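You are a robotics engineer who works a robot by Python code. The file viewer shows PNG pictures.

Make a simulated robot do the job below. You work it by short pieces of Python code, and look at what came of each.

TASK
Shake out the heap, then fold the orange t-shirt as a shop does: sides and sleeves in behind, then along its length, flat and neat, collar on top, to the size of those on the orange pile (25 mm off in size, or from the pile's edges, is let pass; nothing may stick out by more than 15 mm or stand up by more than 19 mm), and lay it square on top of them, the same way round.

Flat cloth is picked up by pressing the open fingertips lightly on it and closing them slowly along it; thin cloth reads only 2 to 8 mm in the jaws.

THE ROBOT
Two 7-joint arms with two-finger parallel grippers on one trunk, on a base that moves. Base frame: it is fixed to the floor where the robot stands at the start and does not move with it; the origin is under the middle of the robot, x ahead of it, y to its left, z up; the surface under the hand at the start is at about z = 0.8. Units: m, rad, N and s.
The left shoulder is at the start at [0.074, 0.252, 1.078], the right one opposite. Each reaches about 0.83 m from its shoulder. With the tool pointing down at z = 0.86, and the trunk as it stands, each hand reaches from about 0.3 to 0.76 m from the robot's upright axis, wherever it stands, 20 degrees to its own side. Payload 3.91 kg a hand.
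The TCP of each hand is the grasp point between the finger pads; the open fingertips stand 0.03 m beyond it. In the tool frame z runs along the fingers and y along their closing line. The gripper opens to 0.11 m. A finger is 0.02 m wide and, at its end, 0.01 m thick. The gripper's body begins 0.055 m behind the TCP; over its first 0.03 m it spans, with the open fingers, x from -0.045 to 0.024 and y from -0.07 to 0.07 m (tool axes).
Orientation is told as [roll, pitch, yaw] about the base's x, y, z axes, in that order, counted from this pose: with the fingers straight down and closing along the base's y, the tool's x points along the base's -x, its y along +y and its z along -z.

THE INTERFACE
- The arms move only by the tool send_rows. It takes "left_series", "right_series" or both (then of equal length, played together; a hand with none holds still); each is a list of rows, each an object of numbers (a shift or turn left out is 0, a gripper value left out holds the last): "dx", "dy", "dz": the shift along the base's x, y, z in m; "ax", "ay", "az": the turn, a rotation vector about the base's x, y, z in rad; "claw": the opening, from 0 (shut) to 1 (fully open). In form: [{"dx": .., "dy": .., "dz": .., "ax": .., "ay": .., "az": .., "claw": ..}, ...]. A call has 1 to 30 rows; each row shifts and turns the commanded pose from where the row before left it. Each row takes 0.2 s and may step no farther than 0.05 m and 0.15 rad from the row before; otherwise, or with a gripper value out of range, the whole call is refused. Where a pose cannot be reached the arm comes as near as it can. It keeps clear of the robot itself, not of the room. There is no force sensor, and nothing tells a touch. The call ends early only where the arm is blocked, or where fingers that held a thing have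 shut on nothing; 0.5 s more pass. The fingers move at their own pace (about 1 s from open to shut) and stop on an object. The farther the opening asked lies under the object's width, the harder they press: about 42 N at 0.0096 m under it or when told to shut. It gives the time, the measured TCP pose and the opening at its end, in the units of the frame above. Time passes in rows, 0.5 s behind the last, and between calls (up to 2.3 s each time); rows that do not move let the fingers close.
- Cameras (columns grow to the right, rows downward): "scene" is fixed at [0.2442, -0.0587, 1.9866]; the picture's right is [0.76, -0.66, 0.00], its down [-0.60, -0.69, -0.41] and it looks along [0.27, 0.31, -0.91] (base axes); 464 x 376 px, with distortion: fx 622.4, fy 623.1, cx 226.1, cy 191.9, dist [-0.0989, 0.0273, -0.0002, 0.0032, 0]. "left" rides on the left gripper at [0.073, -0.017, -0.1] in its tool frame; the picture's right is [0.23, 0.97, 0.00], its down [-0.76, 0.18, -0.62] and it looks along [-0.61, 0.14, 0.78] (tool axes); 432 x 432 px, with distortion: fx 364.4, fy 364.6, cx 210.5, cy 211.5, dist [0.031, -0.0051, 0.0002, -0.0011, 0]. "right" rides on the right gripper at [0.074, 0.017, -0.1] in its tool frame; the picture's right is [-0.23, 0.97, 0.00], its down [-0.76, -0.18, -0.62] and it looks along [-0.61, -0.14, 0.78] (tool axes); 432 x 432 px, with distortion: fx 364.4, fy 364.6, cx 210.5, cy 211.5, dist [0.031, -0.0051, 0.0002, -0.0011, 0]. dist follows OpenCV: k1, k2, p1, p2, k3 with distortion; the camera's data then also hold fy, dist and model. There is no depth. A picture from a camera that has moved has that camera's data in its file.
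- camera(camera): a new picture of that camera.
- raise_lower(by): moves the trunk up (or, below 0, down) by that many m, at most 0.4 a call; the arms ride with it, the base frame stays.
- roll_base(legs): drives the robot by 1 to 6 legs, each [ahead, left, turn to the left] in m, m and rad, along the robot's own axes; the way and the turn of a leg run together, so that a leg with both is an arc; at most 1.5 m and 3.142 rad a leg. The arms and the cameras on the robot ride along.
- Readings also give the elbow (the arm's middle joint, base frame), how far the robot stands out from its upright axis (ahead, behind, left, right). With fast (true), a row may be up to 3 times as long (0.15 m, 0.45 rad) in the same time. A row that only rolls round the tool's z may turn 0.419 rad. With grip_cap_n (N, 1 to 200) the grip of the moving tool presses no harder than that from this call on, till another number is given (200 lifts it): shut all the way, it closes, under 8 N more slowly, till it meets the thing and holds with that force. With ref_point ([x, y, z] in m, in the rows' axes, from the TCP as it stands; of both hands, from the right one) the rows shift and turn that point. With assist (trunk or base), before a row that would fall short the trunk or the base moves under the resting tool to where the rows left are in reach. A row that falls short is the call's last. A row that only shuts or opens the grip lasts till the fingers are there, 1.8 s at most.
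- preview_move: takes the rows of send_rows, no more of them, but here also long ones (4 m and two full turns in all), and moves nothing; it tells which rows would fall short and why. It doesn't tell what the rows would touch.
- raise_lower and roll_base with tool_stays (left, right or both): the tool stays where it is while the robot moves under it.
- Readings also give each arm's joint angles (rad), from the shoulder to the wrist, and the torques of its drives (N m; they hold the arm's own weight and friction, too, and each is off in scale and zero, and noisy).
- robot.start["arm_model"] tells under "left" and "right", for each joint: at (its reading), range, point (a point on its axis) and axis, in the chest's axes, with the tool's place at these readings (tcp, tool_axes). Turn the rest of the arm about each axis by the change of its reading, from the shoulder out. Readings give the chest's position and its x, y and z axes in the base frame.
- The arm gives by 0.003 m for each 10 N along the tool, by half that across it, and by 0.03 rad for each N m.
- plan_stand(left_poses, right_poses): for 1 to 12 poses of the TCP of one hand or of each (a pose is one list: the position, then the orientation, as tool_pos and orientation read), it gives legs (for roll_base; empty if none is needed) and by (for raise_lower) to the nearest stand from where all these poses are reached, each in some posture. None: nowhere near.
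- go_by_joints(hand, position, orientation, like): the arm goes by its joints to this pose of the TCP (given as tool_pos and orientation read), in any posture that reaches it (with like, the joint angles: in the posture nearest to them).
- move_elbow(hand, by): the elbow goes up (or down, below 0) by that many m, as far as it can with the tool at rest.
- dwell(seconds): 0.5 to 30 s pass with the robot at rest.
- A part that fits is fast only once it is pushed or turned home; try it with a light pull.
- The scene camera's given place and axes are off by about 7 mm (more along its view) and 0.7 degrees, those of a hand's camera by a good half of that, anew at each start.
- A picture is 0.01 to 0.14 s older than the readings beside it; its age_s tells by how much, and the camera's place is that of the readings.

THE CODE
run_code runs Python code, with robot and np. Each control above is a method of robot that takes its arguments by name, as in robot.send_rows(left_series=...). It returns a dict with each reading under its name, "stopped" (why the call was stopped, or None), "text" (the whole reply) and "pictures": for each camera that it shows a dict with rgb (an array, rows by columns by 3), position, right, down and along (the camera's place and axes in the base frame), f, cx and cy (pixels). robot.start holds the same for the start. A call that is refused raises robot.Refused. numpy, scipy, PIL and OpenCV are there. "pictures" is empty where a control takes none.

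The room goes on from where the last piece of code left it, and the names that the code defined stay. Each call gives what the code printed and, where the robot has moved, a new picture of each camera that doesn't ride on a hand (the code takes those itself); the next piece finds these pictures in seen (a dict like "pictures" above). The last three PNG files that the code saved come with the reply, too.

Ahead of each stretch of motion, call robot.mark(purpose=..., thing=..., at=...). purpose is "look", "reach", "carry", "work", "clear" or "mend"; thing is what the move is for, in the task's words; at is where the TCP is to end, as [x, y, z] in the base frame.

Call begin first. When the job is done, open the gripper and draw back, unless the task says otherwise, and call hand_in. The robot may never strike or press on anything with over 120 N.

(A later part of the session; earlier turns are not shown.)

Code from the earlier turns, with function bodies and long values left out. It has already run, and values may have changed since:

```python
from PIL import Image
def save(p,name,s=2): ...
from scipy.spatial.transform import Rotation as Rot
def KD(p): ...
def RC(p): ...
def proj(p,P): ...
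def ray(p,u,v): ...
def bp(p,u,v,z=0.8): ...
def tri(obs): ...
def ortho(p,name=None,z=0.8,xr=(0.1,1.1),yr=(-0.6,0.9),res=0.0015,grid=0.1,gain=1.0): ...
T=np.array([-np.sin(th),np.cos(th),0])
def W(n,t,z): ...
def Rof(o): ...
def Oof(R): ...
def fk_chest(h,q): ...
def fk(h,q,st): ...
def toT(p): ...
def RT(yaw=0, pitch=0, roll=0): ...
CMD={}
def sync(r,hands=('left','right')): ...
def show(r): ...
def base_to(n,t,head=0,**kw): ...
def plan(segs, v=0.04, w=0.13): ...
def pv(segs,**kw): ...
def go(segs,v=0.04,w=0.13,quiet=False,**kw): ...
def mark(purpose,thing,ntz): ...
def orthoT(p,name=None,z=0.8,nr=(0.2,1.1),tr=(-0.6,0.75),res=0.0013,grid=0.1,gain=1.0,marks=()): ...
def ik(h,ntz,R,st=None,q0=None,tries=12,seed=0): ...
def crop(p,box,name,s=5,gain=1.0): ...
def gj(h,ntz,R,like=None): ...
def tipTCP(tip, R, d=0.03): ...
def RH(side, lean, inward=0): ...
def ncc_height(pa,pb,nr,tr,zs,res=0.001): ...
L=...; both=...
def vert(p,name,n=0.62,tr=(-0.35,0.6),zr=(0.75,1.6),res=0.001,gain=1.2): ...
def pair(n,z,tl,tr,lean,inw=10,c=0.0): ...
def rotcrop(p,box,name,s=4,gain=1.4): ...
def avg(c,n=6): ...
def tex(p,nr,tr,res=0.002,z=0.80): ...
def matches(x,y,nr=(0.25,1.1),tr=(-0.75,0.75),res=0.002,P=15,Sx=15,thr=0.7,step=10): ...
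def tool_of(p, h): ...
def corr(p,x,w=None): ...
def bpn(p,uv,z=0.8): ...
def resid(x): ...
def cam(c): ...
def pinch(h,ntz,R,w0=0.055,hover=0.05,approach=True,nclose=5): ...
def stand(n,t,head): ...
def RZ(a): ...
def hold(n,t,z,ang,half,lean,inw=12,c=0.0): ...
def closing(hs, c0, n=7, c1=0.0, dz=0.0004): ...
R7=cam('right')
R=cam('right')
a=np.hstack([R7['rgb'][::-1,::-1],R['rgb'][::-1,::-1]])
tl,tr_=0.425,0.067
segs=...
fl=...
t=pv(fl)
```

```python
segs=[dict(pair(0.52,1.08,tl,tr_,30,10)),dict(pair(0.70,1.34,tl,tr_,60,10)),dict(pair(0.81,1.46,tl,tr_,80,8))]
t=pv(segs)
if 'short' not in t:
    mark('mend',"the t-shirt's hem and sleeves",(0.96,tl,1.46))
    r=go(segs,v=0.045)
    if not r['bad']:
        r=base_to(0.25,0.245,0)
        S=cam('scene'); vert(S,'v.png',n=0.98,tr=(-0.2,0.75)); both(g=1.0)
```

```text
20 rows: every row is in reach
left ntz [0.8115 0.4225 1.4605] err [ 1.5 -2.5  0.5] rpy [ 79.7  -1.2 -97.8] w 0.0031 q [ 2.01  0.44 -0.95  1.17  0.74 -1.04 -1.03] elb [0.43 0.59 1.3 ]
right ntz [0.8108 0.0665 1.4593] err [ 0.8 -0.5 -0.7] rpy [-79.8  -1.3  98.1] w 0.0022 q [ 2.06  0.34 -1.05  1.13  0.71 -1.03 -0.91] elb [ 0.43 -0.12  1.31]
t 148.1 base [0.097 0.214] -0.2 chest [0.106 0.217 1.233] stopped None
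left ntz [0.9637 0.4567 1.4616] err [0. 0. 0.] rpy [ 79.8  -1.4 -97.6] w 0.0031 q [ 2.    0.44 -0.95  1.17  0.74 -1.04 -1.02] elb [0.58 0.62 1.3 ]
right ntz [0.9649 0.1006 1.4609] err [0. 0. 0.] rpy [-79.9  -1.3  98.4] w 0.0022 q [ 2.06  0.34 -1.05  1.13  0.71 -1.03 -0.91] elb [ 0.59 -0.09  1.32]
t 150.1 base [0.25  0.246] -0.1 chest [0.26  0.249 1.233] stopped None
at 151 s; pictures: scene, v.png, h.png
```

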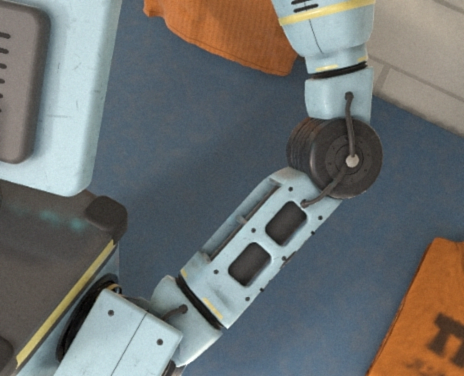

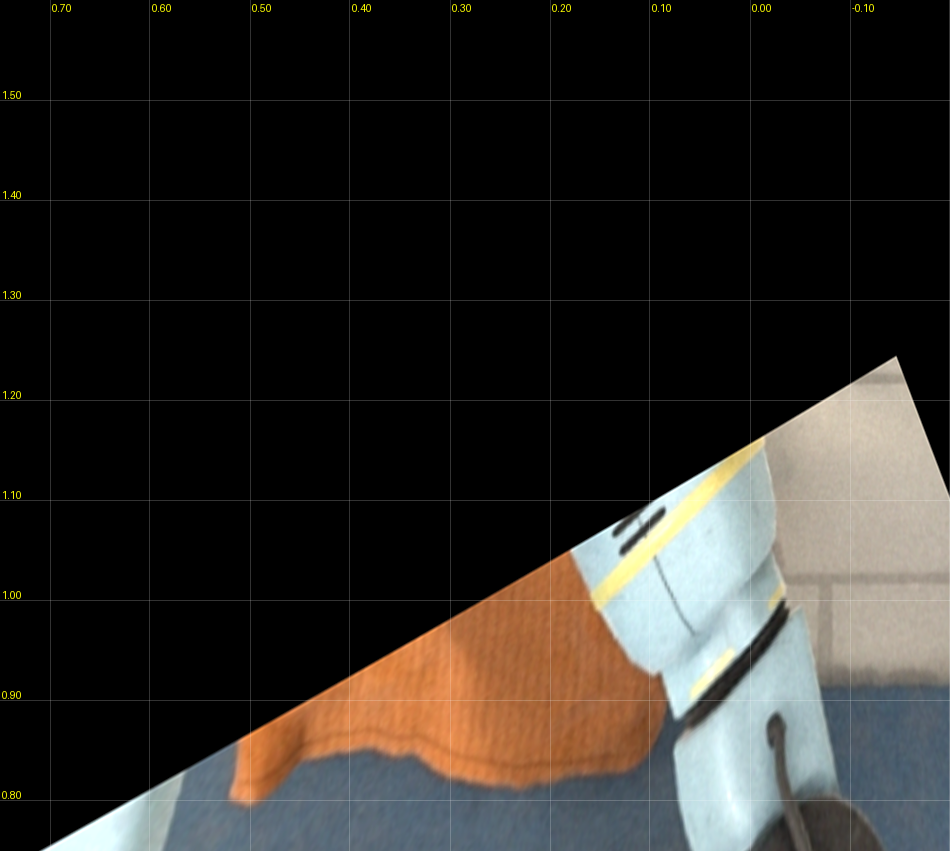

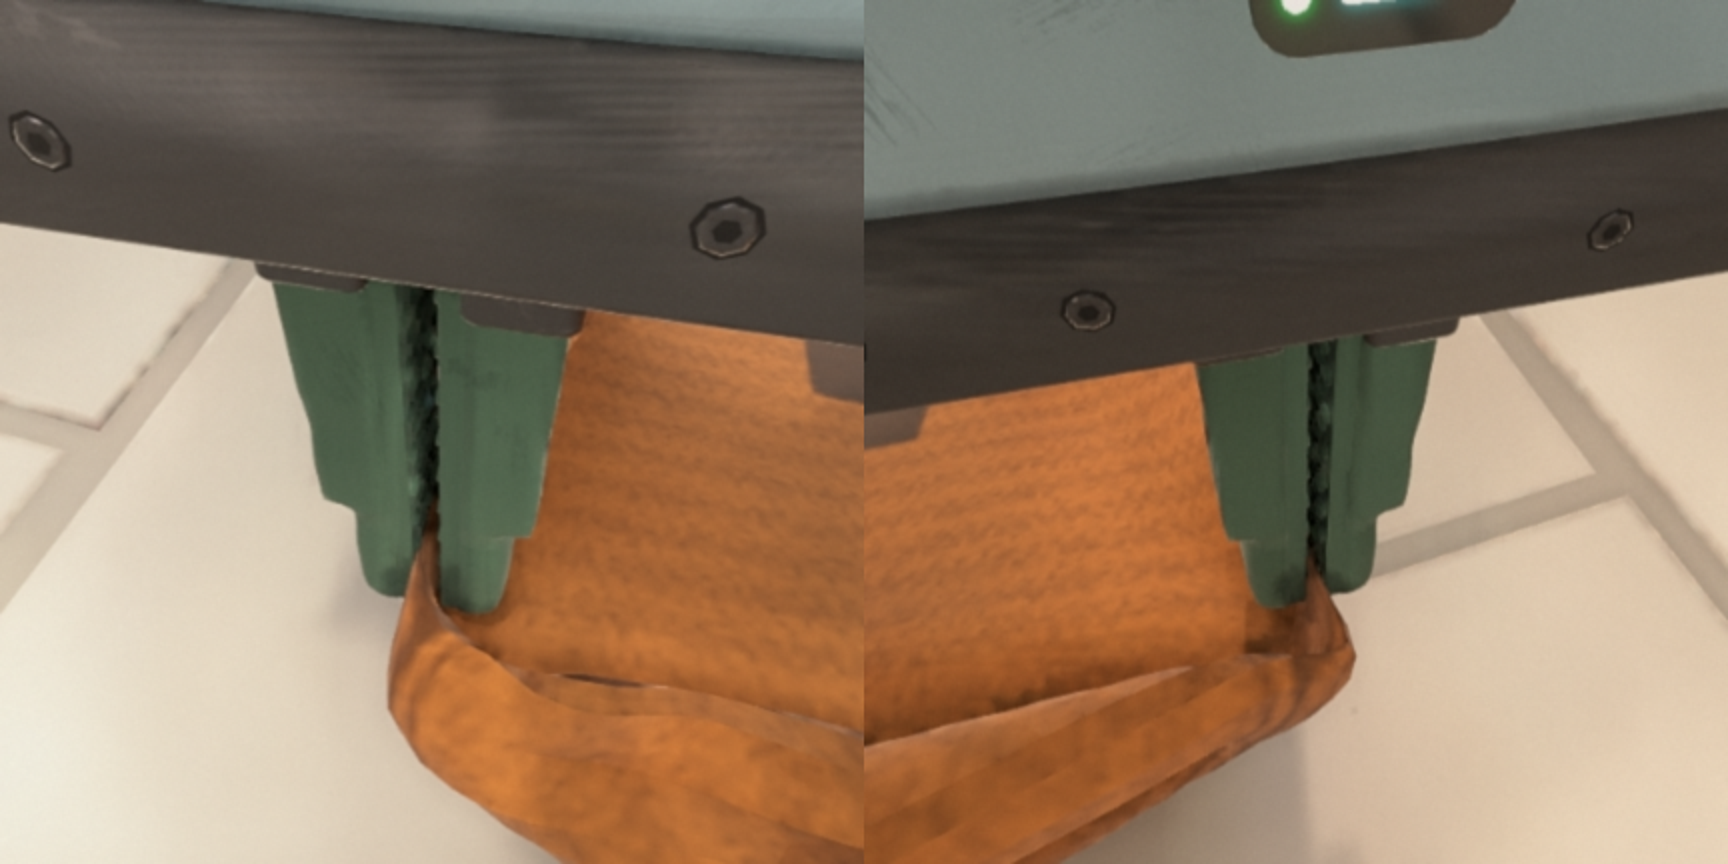

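```python
tl,tr_=0.432,0.074
segs=[dict(pair(0.87,1.41,tl,tr_,72,8),v=0.03),dict(pair(0.64,1.17,tl,tr_,45,6),v=0.035)]
t=pv(segs)
if 'short' not in t:
    mark('work',"the t-shirt (spread it)",(0.49,tl,1.17))
    r=go(segs)
    if not r['bad']:
        r=base_to(0.10,0.25,0)
        S=avg('scene',2); save(S,'s.png'); both(g=1.0)
```

```text
14 rows: left hand would fall short: row 14 (row 14: joint 4 at its end (1 is at the shoulder); short by 0.019 m and 0.017 rad; the last pose is in reach with the trunk moved by -0.1 m; with assist the robot looks for a place from which the rows are in reach)
right hand would fall short: row 14 (row 14: joint 4 at its end (1 is at the shoulder); short by 0.016 m and 0.017 rad; the last pose is in reach with the trunk moved by -0.1 m; with assist the robot looks for a place from which the rows are in reach)
at 153 s; pictures: scene
```

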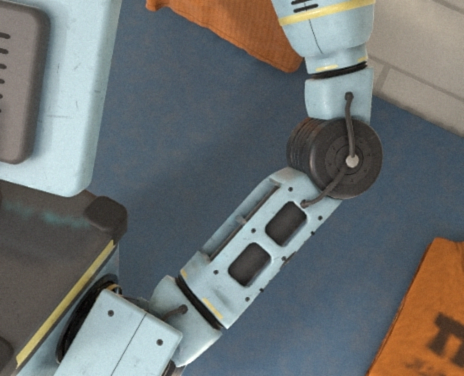

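```python
segs=[dict(pair(0.87,1.41,tl,tr_,70,8),v=0.03),dict(pair(0.65,1.17,tl,tr_,25,6),v=0.035)]
t=pv(segs)
if 'short' not in t:
    mark('work',"the t-shirt (spread it)",(0.50,tl,1.17))
    r=go(segs)
    if not r['bad']:
        r=base_to(0.10,0.25,0)
        S=avg('scene',2); save(S,'s.png'); both(g=1.0)
```

```text
14 rows: every row is in reach
left ntz [0.6503 0.433  1.1693] err [ 0.3  1.  -0.7] rpy [ 24.9  -5.7 -92.5] w 0.0031 q [ 1.74  0.85 -1.05  2.3   1.41 -1.77 -0.22] elb [0.52 0.73 1.22]
right ntz [0.6502 0.0746 1.1697] err [ 0.2  0.6 -0.3] rpy [-25.1  -5.5  92.5] w 0.0022 q [ 1.76  0.82 -1.08  2.3   1.4  -1.77 -0.2 ] elb [ 0.53 -0.23  1.23]
t 158.3 base [0.25  0.247] -0.1 chest [0.26  0.249 1.234] stopped None
left ntz [0.5015 0.4355 1.1688] err [0. 0. 0.] rpy [ 24.9  -5.6 -92.5] w 0.0031 q [ 1.74  0.85 -1.05  2.3   1.41 -1.77 -0.22] elb [0.37 0.74 1.22]
right ntz [0.5015 0.078  1.1696] err [0. 0. 0.] rpy [-25.2  -5.5  92.5] w 0.0022 q [ 1.76  0.82 -1.08  2.3   1.4  -1.77 -0.2 ] elb [ 0.38 -0.23  1.23]
t 160.2 base [0.1   0.254] 0.1 chest [0.111 0.252 1.234] stopped None
at 161 s; pictures: scene, s.png, h.png
```

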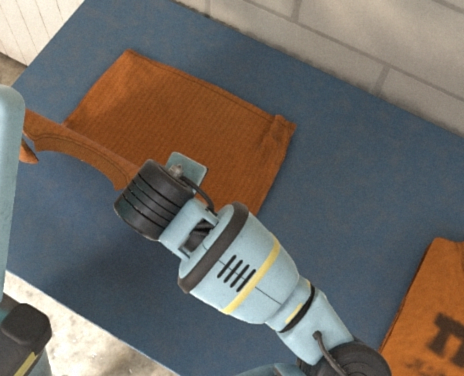

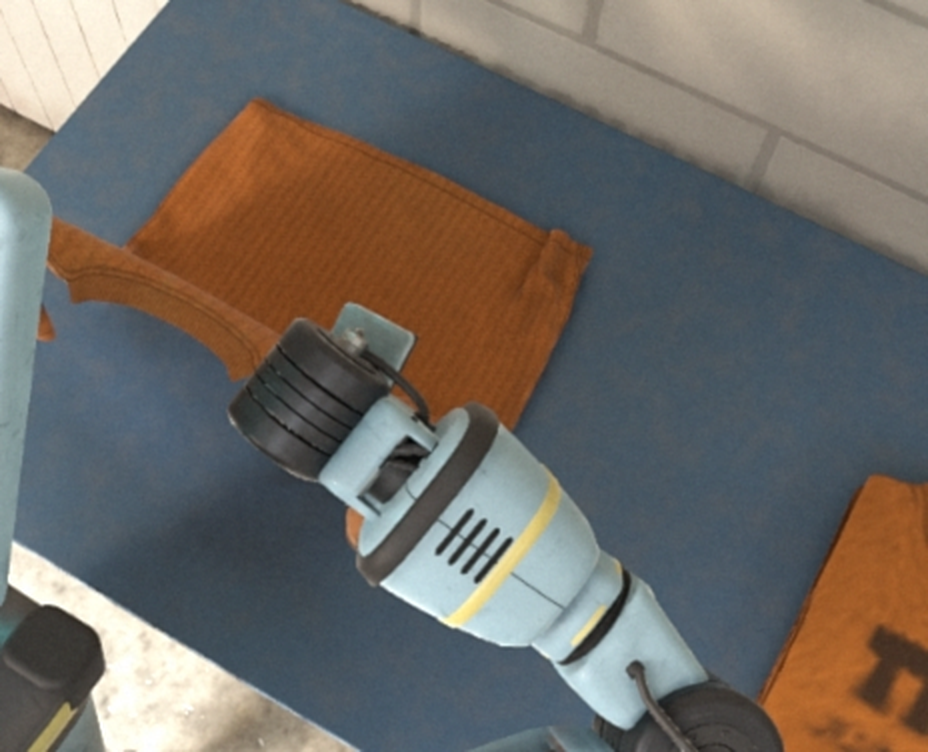

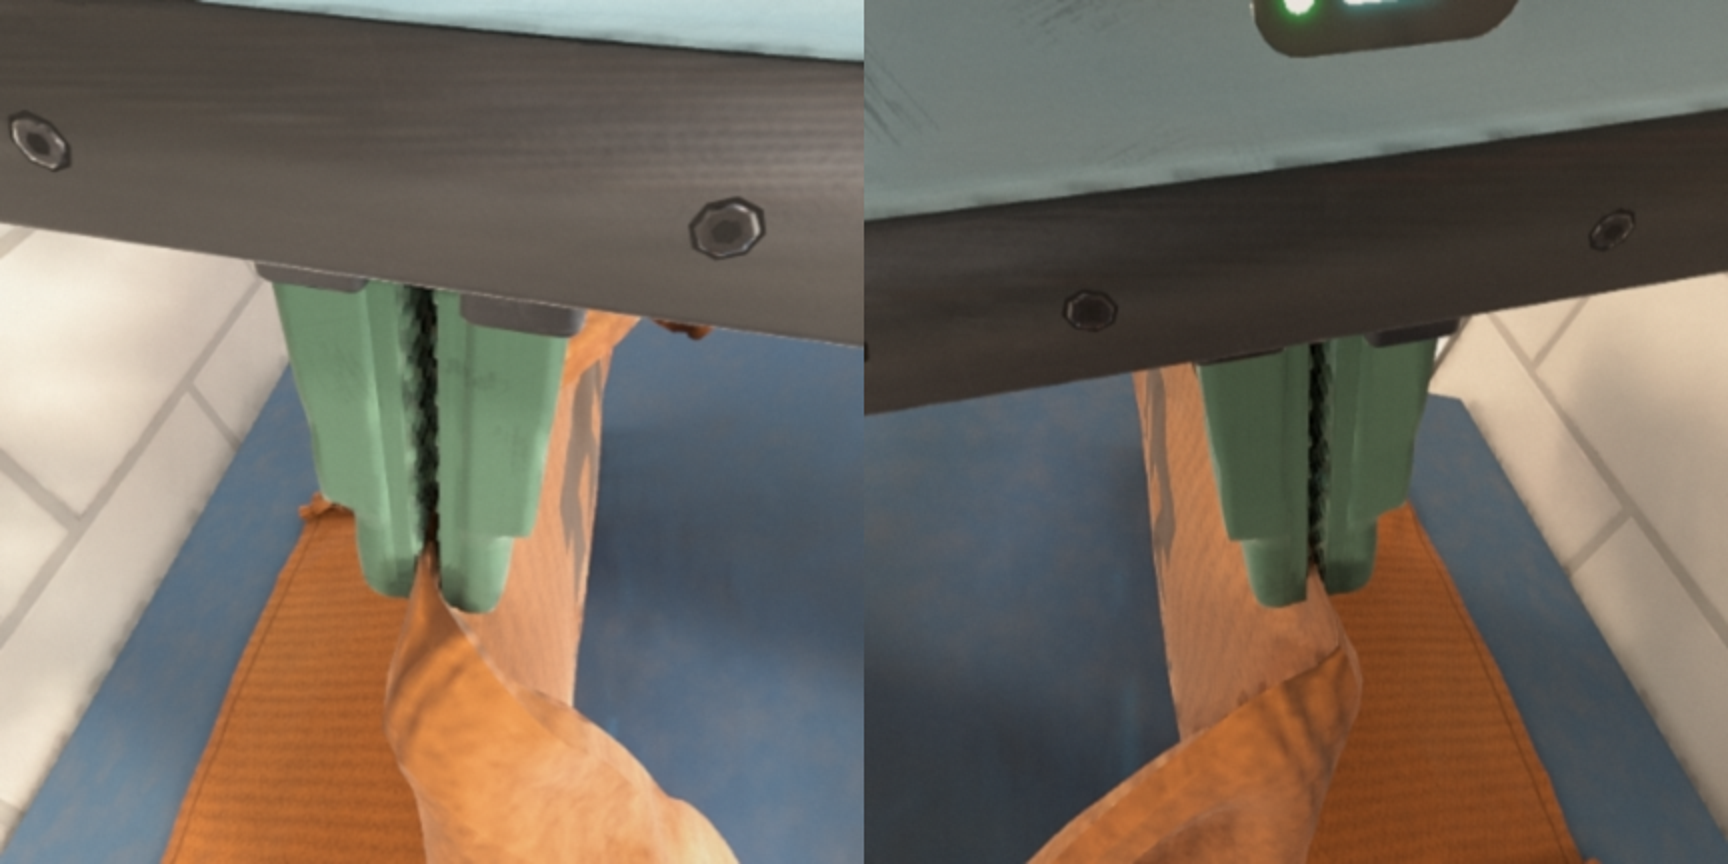

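```python
def pair2(n,z,c,half,yaw,lean=0,inw=0,cl=0.0):
    Ln=Rot.from_rotvec(-np.radians(lean)*T).as_matrix()
    return dict(left=((n,c+half,z),Ln@RT(-yaw,-inw),cl),right=((n,c-half,z),Ln@RT(yaw,-inw),cl))
print([toT(bp(S,u/2,v/2,0.805)).round(3) for u,v in [(255,98),(420,168),(592,250)]])
segs=[dict(pair2(0.45,1.06,0.255,0.179,130,10,0),v=0.03)]
t=pv(segs)
if 'short' not in t:
    mark('work',"the t-shirt (spread it)",(0.45,0.434,1.06))
    r=go(segs)
    S=avg('scene',2); save(S,'s.png'); both(g=1.1)
```

```text
[array([0.881, 0.483, 0.805]), array([0.894, 0.267, 0.805]), array([0.898, 0.05 , 0.805])]
6 rows: every row is in reach
left ntz [0.4485 0.433  1.0608] err [-1.5 -1.   0.8] rpy [   7.7    6.4 -129.7] w 0.0031 q [ 1.59  0.83 -1.24  2.38  1.39 -1.78 -0.79] elb [0.37 0.73 1.18]
right ntz [0.449  0.0766 1.0599] err [-1.   0.6 -0.1] rpy [ -7.7   6.3 129.6] w 0.0022 q [ 1.6   0.81 -1.26  2.37  1.39 -1.77 -0.78] elb [ 0.37 -0.22  1.18]
t 164.8 base [0.1   0.254] 0.1 chest [0.11  0.252 1.234] stopped None
at 165 s; pictures: scene, s.png, h.png
```

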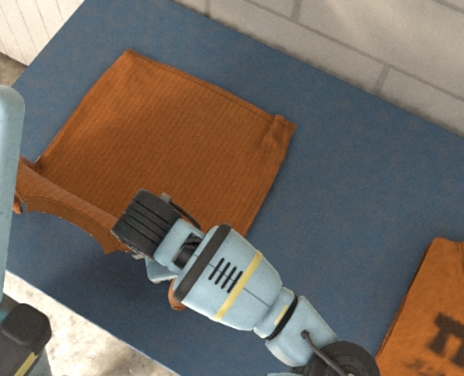

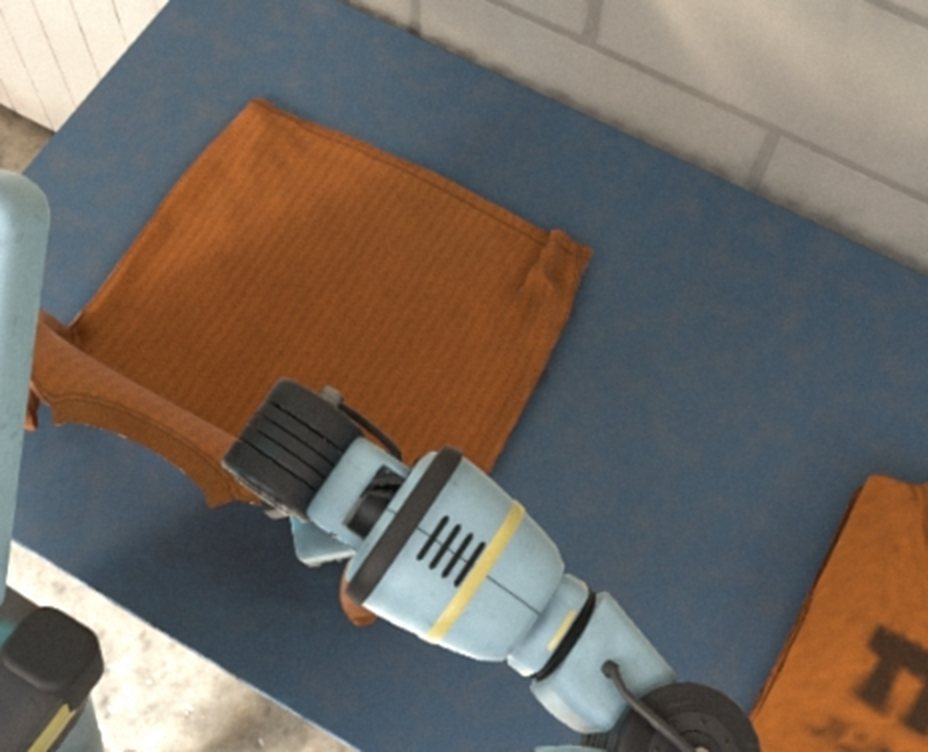

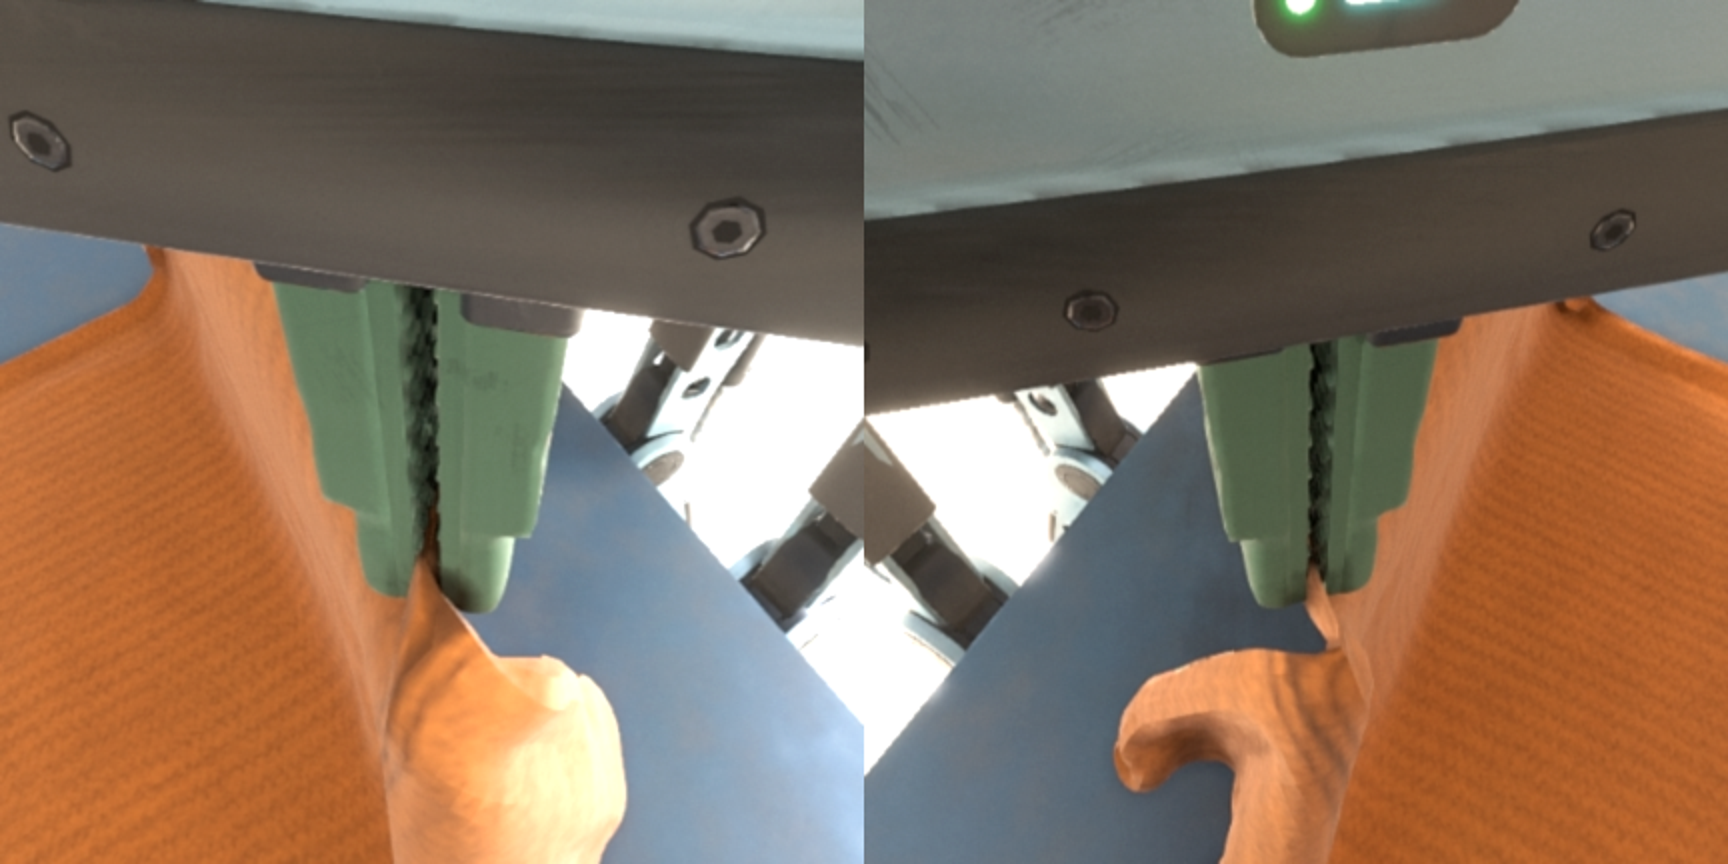

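```python
def hp(x,y): return (431-((x%864)/2-0.25),431-(y/2-0.25))
for nm,obs in [('R tip',[(S,358/2,622/2),(R,*hp(1130,790))]),('R tip2',[(S,345/2,590/2),(R,*hp(1118,740))]),('L tip',[(S,32/2,428/2),(L,*hp(545,657))]),('L tip2',[(S,32/2,428/2),(L,*hp(585,675))])]:
    X,e=tri(obs); print(nm,toT(X).round(3),e)
orthoT(S,'o.png',z=0.805,tr=(-0.2,0.7),res=0.001,gain=1.3)
```

```text
R tip [0.419 0.052 0.806] [array([1.1, 0.4]), array([-1.1,  2.7])]
R tip2 [0.419 0.055 0.909] [array([3.4, 1.7]), array([-5.1, 10.3])]
L tip [0.416 0.416 0.868] [array([ 4. , -2.7]), array([-11.6,   1.9])]
L tip2 [0.412 0.424 0.857] [array([ 0.9, -0.6]), array([-2.6,  0.3])]
at 165 s; pictures: o.png
```

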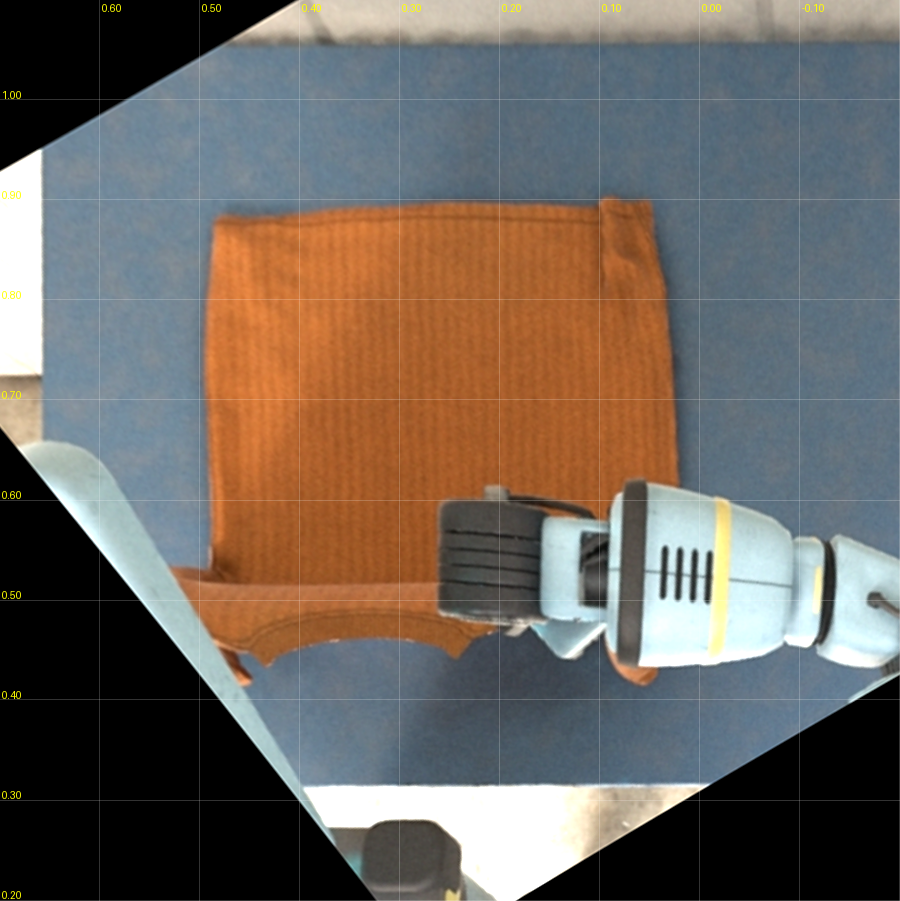

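```python
c=0.255
segs=[dict(pair2(0.42,0.99,c,0.150,120,6,0),v=0.03),dict(pair2(0.37,0.92,c,0.125,112,4,0),v=0.03),dict(pair2(0.342,0.865,c,0.15,110,2,0),v=0.025),dict(pair2(0.338,0.842,c,0.179,110,0,0),v=0.02)]
t=pv(segs)
if 'short' not in t:
    mark('work',"the t-shirt (spread it)",(0.338,c+0.179,0.842))
    r=go(segs)
    S=avg('scene',2); orthoT(S,'o.png',z=0.805,tr=(-0.2,0.7),res=0.001,gain=1.3); both(g=1.1)
```

```text
11 rows: every row is in reach
left ntz [0.3368 0.4333 0.8431] err [-1.2 -0.7  1.1] rpy [ 1.0e-01 -1.0e-01 -1.1e+02] w 0.0033 q [ 1.12  0.87 -1.62  2.38  0.82 -1.51 -0.37] elb [0.31 0.74 1.07]
right ntz [0.3365 0.0762 0.8428] err [-1.5  0.2  0.8] rpy [ -0.2  -0.2 110. ] w 0.0022 q [ 1.13  0.85 -1.64  2.38  0.82 -1.51 -0.35] elb [ 0.31 -0.23  1.07]
t 169.0 base [0.1   0.254] 0.1 chest [0.11  0.252 1.234] stopped None
at 169 s; pictures: scene, o.png, h.png
```

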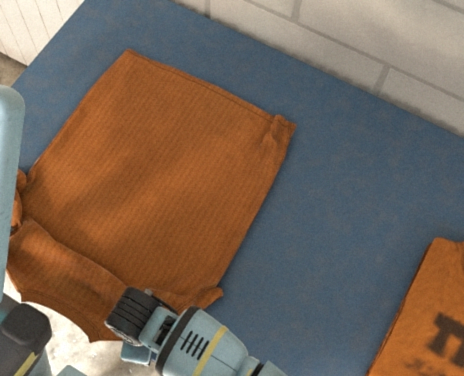

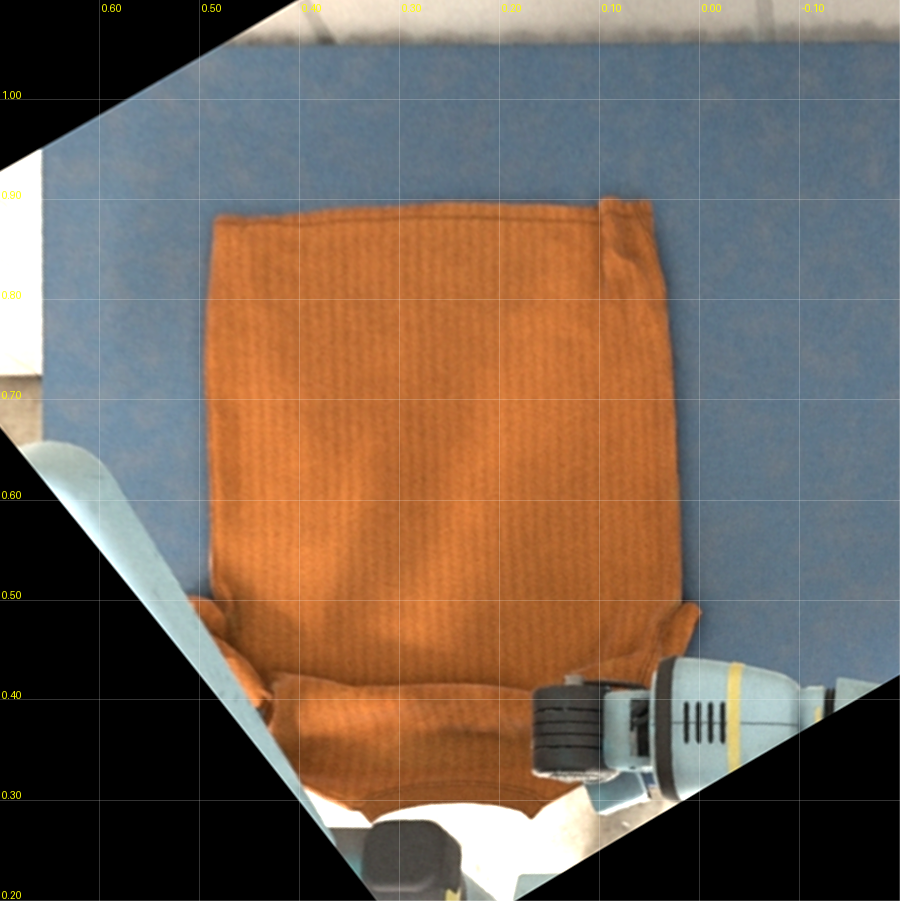

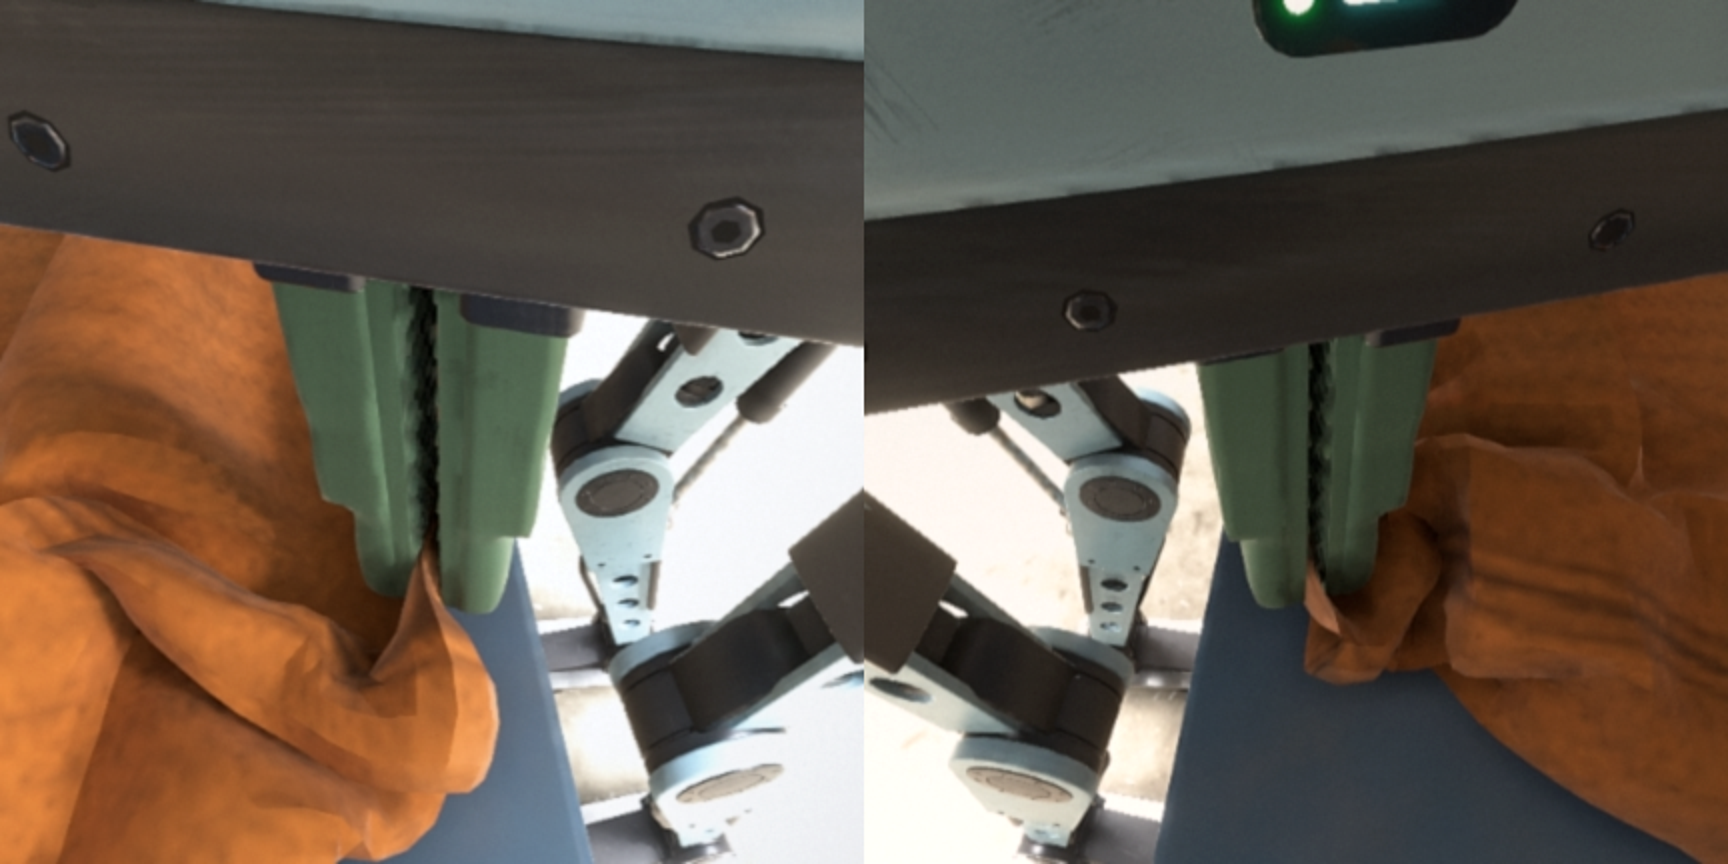

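```python
mark('clear',"the t-shirt",(0.42,c+0.33,1.02))
r=go([dict(left=((0.338,c+0.179,0.843),None,0.25),right=((0.338,c-0.179,0.843),None,0.25),n=3),dict(pair2(0.335,0.90,c,0.185,108,cl=0.5)),dict(pair2(0.40,1.02,c,0.33,90,0,-10,cl=1.0))])
S=avg('scene',3); orthoT(S,'o.png',z=0.805,tr=(-0.2,0.7),res=0.001,gain=1.3); both(g=1.2)
a=orthoT(L,z=0.81,nr=(0.25,0.62),tr=(0.3,0.65),res=0.0005); b=orthoT(R,z=0.81,nr=(0.25,0.62),tr=(-0.14,0.21),res=0.0005)
def duo(name,nr,trl,trr,z=0.81,res=0.0005,grid=0.05,ml=(),mr=()):
    orthoT(L,'_a.jpg',z=z,nr=nr,tr=trl,res=res,grid=grid,gain=1.15,marks=ml); orthoT(R,'_b.jpg',z=z,nr=nr,tr=trr,res=res,grid=grid,gain=1.6,marks=mr)
    a=np.array(Image.open('_a.jpg')); b=np.array(Image.open('_b.jpg')); Image.fromarray(np.hstack([a,b])).save(name)
duo('d.png',(0.25,0.62),(0.3,0.65),(-0.14,0.21))
```

```text
!! time: 171.7
left_tool_pos: [0.1647, 0.5279, 0.9003]
left_orientation: [-0.001, 0.005, -1.536]
left_width: 0.1096
left_joint angles: [1.197, 0.902, -1.527, 2.513, 0.974, -1.62, -0.297]
left_joint torques: [9.64, 2.42, 4.62, 3.98, -0.04, -0.08, -0.04]
left_elbow: [0.0409, 0.81, 1.094]
left hand out of reach, approached as far as the arm can: row 6 (row 6: joint 4 at its end (1 is at the shoulder); short by 0.04 m and 0.07 rad)
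right_tool_pos: [0.2964, 0.1759, 0.9052]
right_orientation: [0.009, 0.009, 2.217]
right_width: 0.1098
right_joint angles: [1.229, 0.899, -1.532, 2.508, 1.007, -1.621, -0.278]
right_joint torques: [11.18, 2.74, 4.4, 2.54, 0.06, -0.3, -0.04]
right_elbow: [0.384, -0.1181, 1.0989]
right hand out of reach, approached as far as the arm can: row 6 (row 6: joint 4 at its end (1 is at the shoulder); short by 0.03 m and 0.052 rad)
left joints allow a turn about the tool's z of: [3.142, -3.665]
right joints allow a turn about the tool's z of: [3.491, -3.142]
trunk travel left (down, up): [-0.482, 0.032]
robot x, y, heading: [0.0069, 0.2731, 0.35]
stands out: [0.31, 0.28, 0.56, 0.56]
chest position: [0.0174, 0.2746, 1.2334]
chest axes: [[0.9085, 0.3304, -0.2559], [-0.3418, 0.9398, -0.0001], [0.2404, 0.0875, 0.9667]]
left ntz [0.3353 0.4397 0.9003] err [0. 0. 0.] rpy [-1.00e-01  3.00e-01 -1.08e+02] w 0.1096 q [ 1.2   0.9  -1.53  2.51  0.97 -1.62 -0.3 ] elb [0.32 0.75 1.09]
right ntz [0.3387 0.0639 0.9052] err [0. 0. 0.] rpy [  0.5   0.5 107. ] w 0.1098 q [ 1.23  0.9  -1.53  2.51  1.01 -1.62 -0.28] elb [ 0.32 -0.24  1.1 ]
t 171.7 base [0.1   0.254] 0.1 chest [0.11  0.252 1.233] stopped None
at 172 s; pictures: scene, o.png, h.png, d.png
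```

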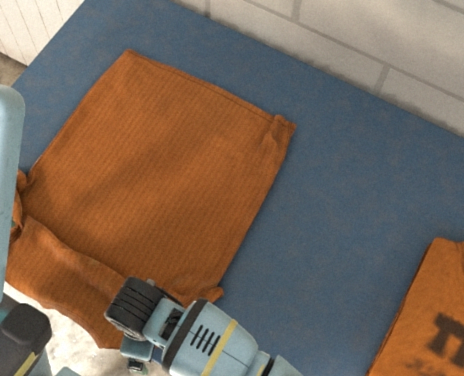

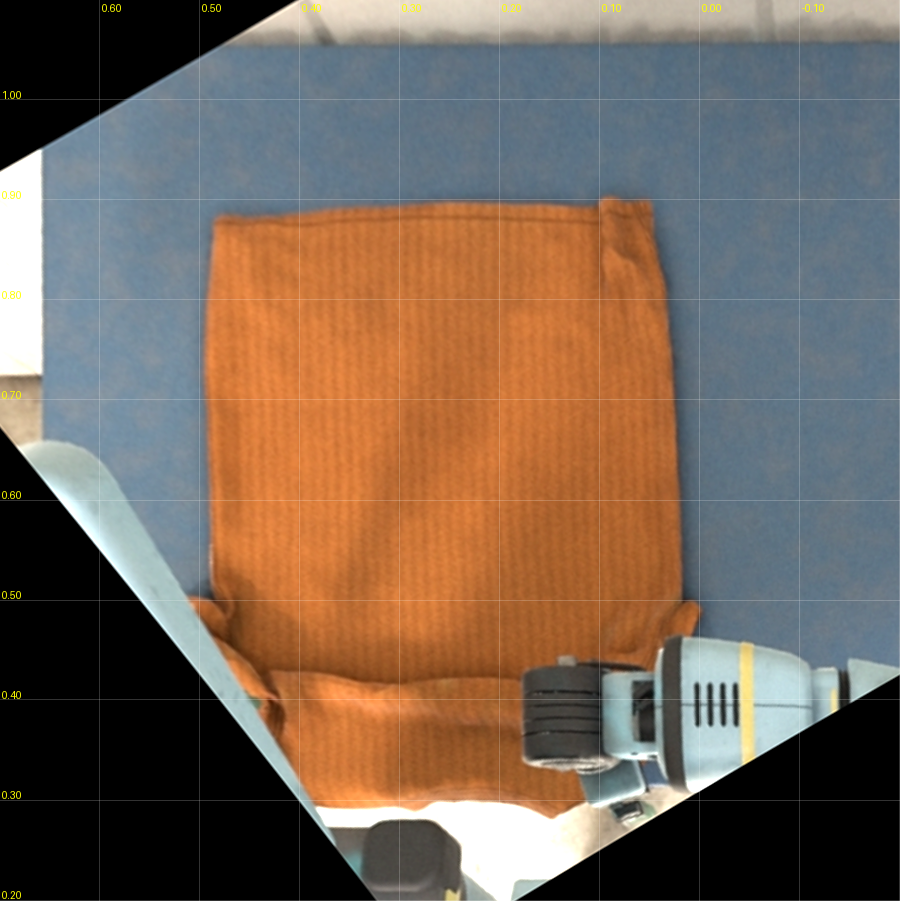

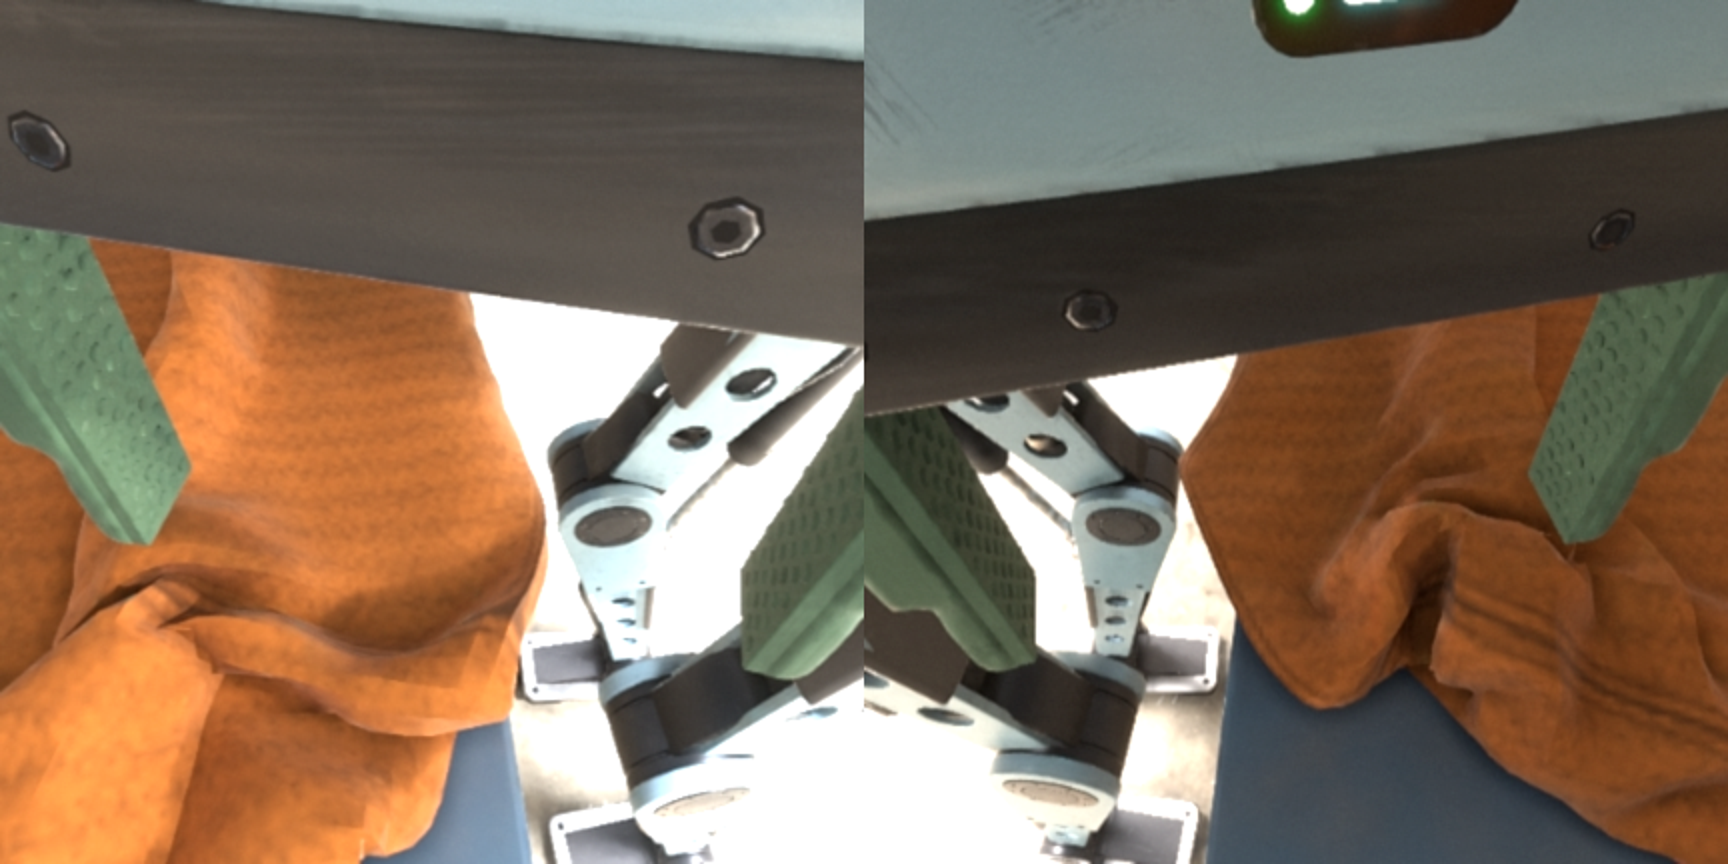

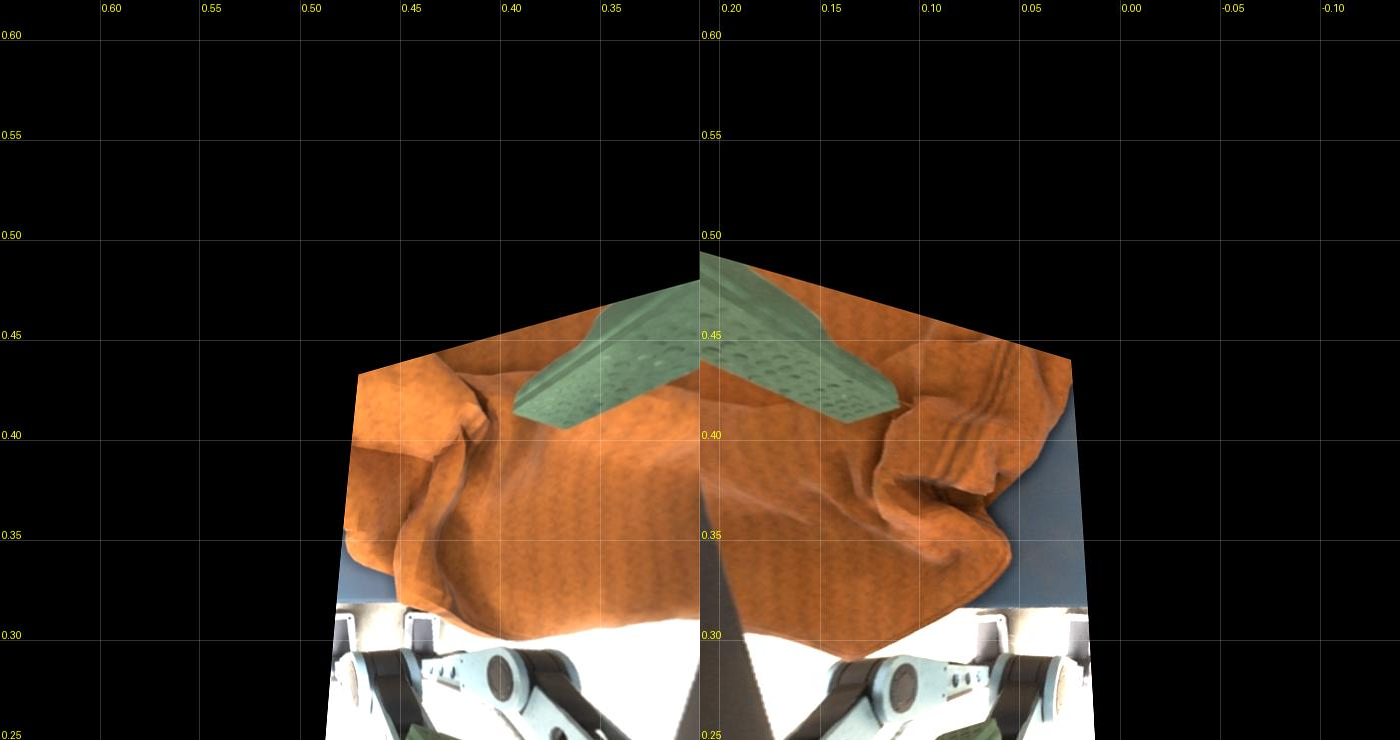

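```python
segs=[dict(pair2(0.40,0.92,c,0.24,100,0,0,cl=1.0)),dict(pair2(0.47,1.02,c,0.31,95,0,0,cl=1.0))]
t=pv(segs)
if 'short' not in t:
    mark('reach',"the t-shirt's hem corners",(0.47,c+0.31,1.02))
    r=go(segs)
    S=avg('scene',3); orthoT(S,'o.png',z=0.805,tr=(-0.2,0.7),res=0.001,gain=1.3); both(g=1.2)
    duo('d.png',(0.25,0.62),(0.3,0.65),(-0.14,0.21))
```

```text
7 rows: every row is in reach
left ntz [0.4708 0.5641 1.0184] err [ 0.8 -0.9 -1.6] rpy [  0.1  -0.3 -95. ] w 0.1096 q [ 1.51  1.19 -1.26  2.19  1.48 -1.64 -0.68] elb [0.27 0.8  1.19]
right ntz [ 0.4704 -0.0539  1.0192] err [ 0.4  1.1 -0.8] rpy [-0.2 -0.1 95.3] w 0.1098 q [ 1.51  1.18 -1.26  2.2   1.48 -1.65 -0.66] elb [ 0.28 -0.3   1.19]
t 174.3 base [0.1   0.254] 0.1 chest [0.11  0.252 1.233] stopped None
at 174 s; pictures: scene, o.png, h.png, d.png
```

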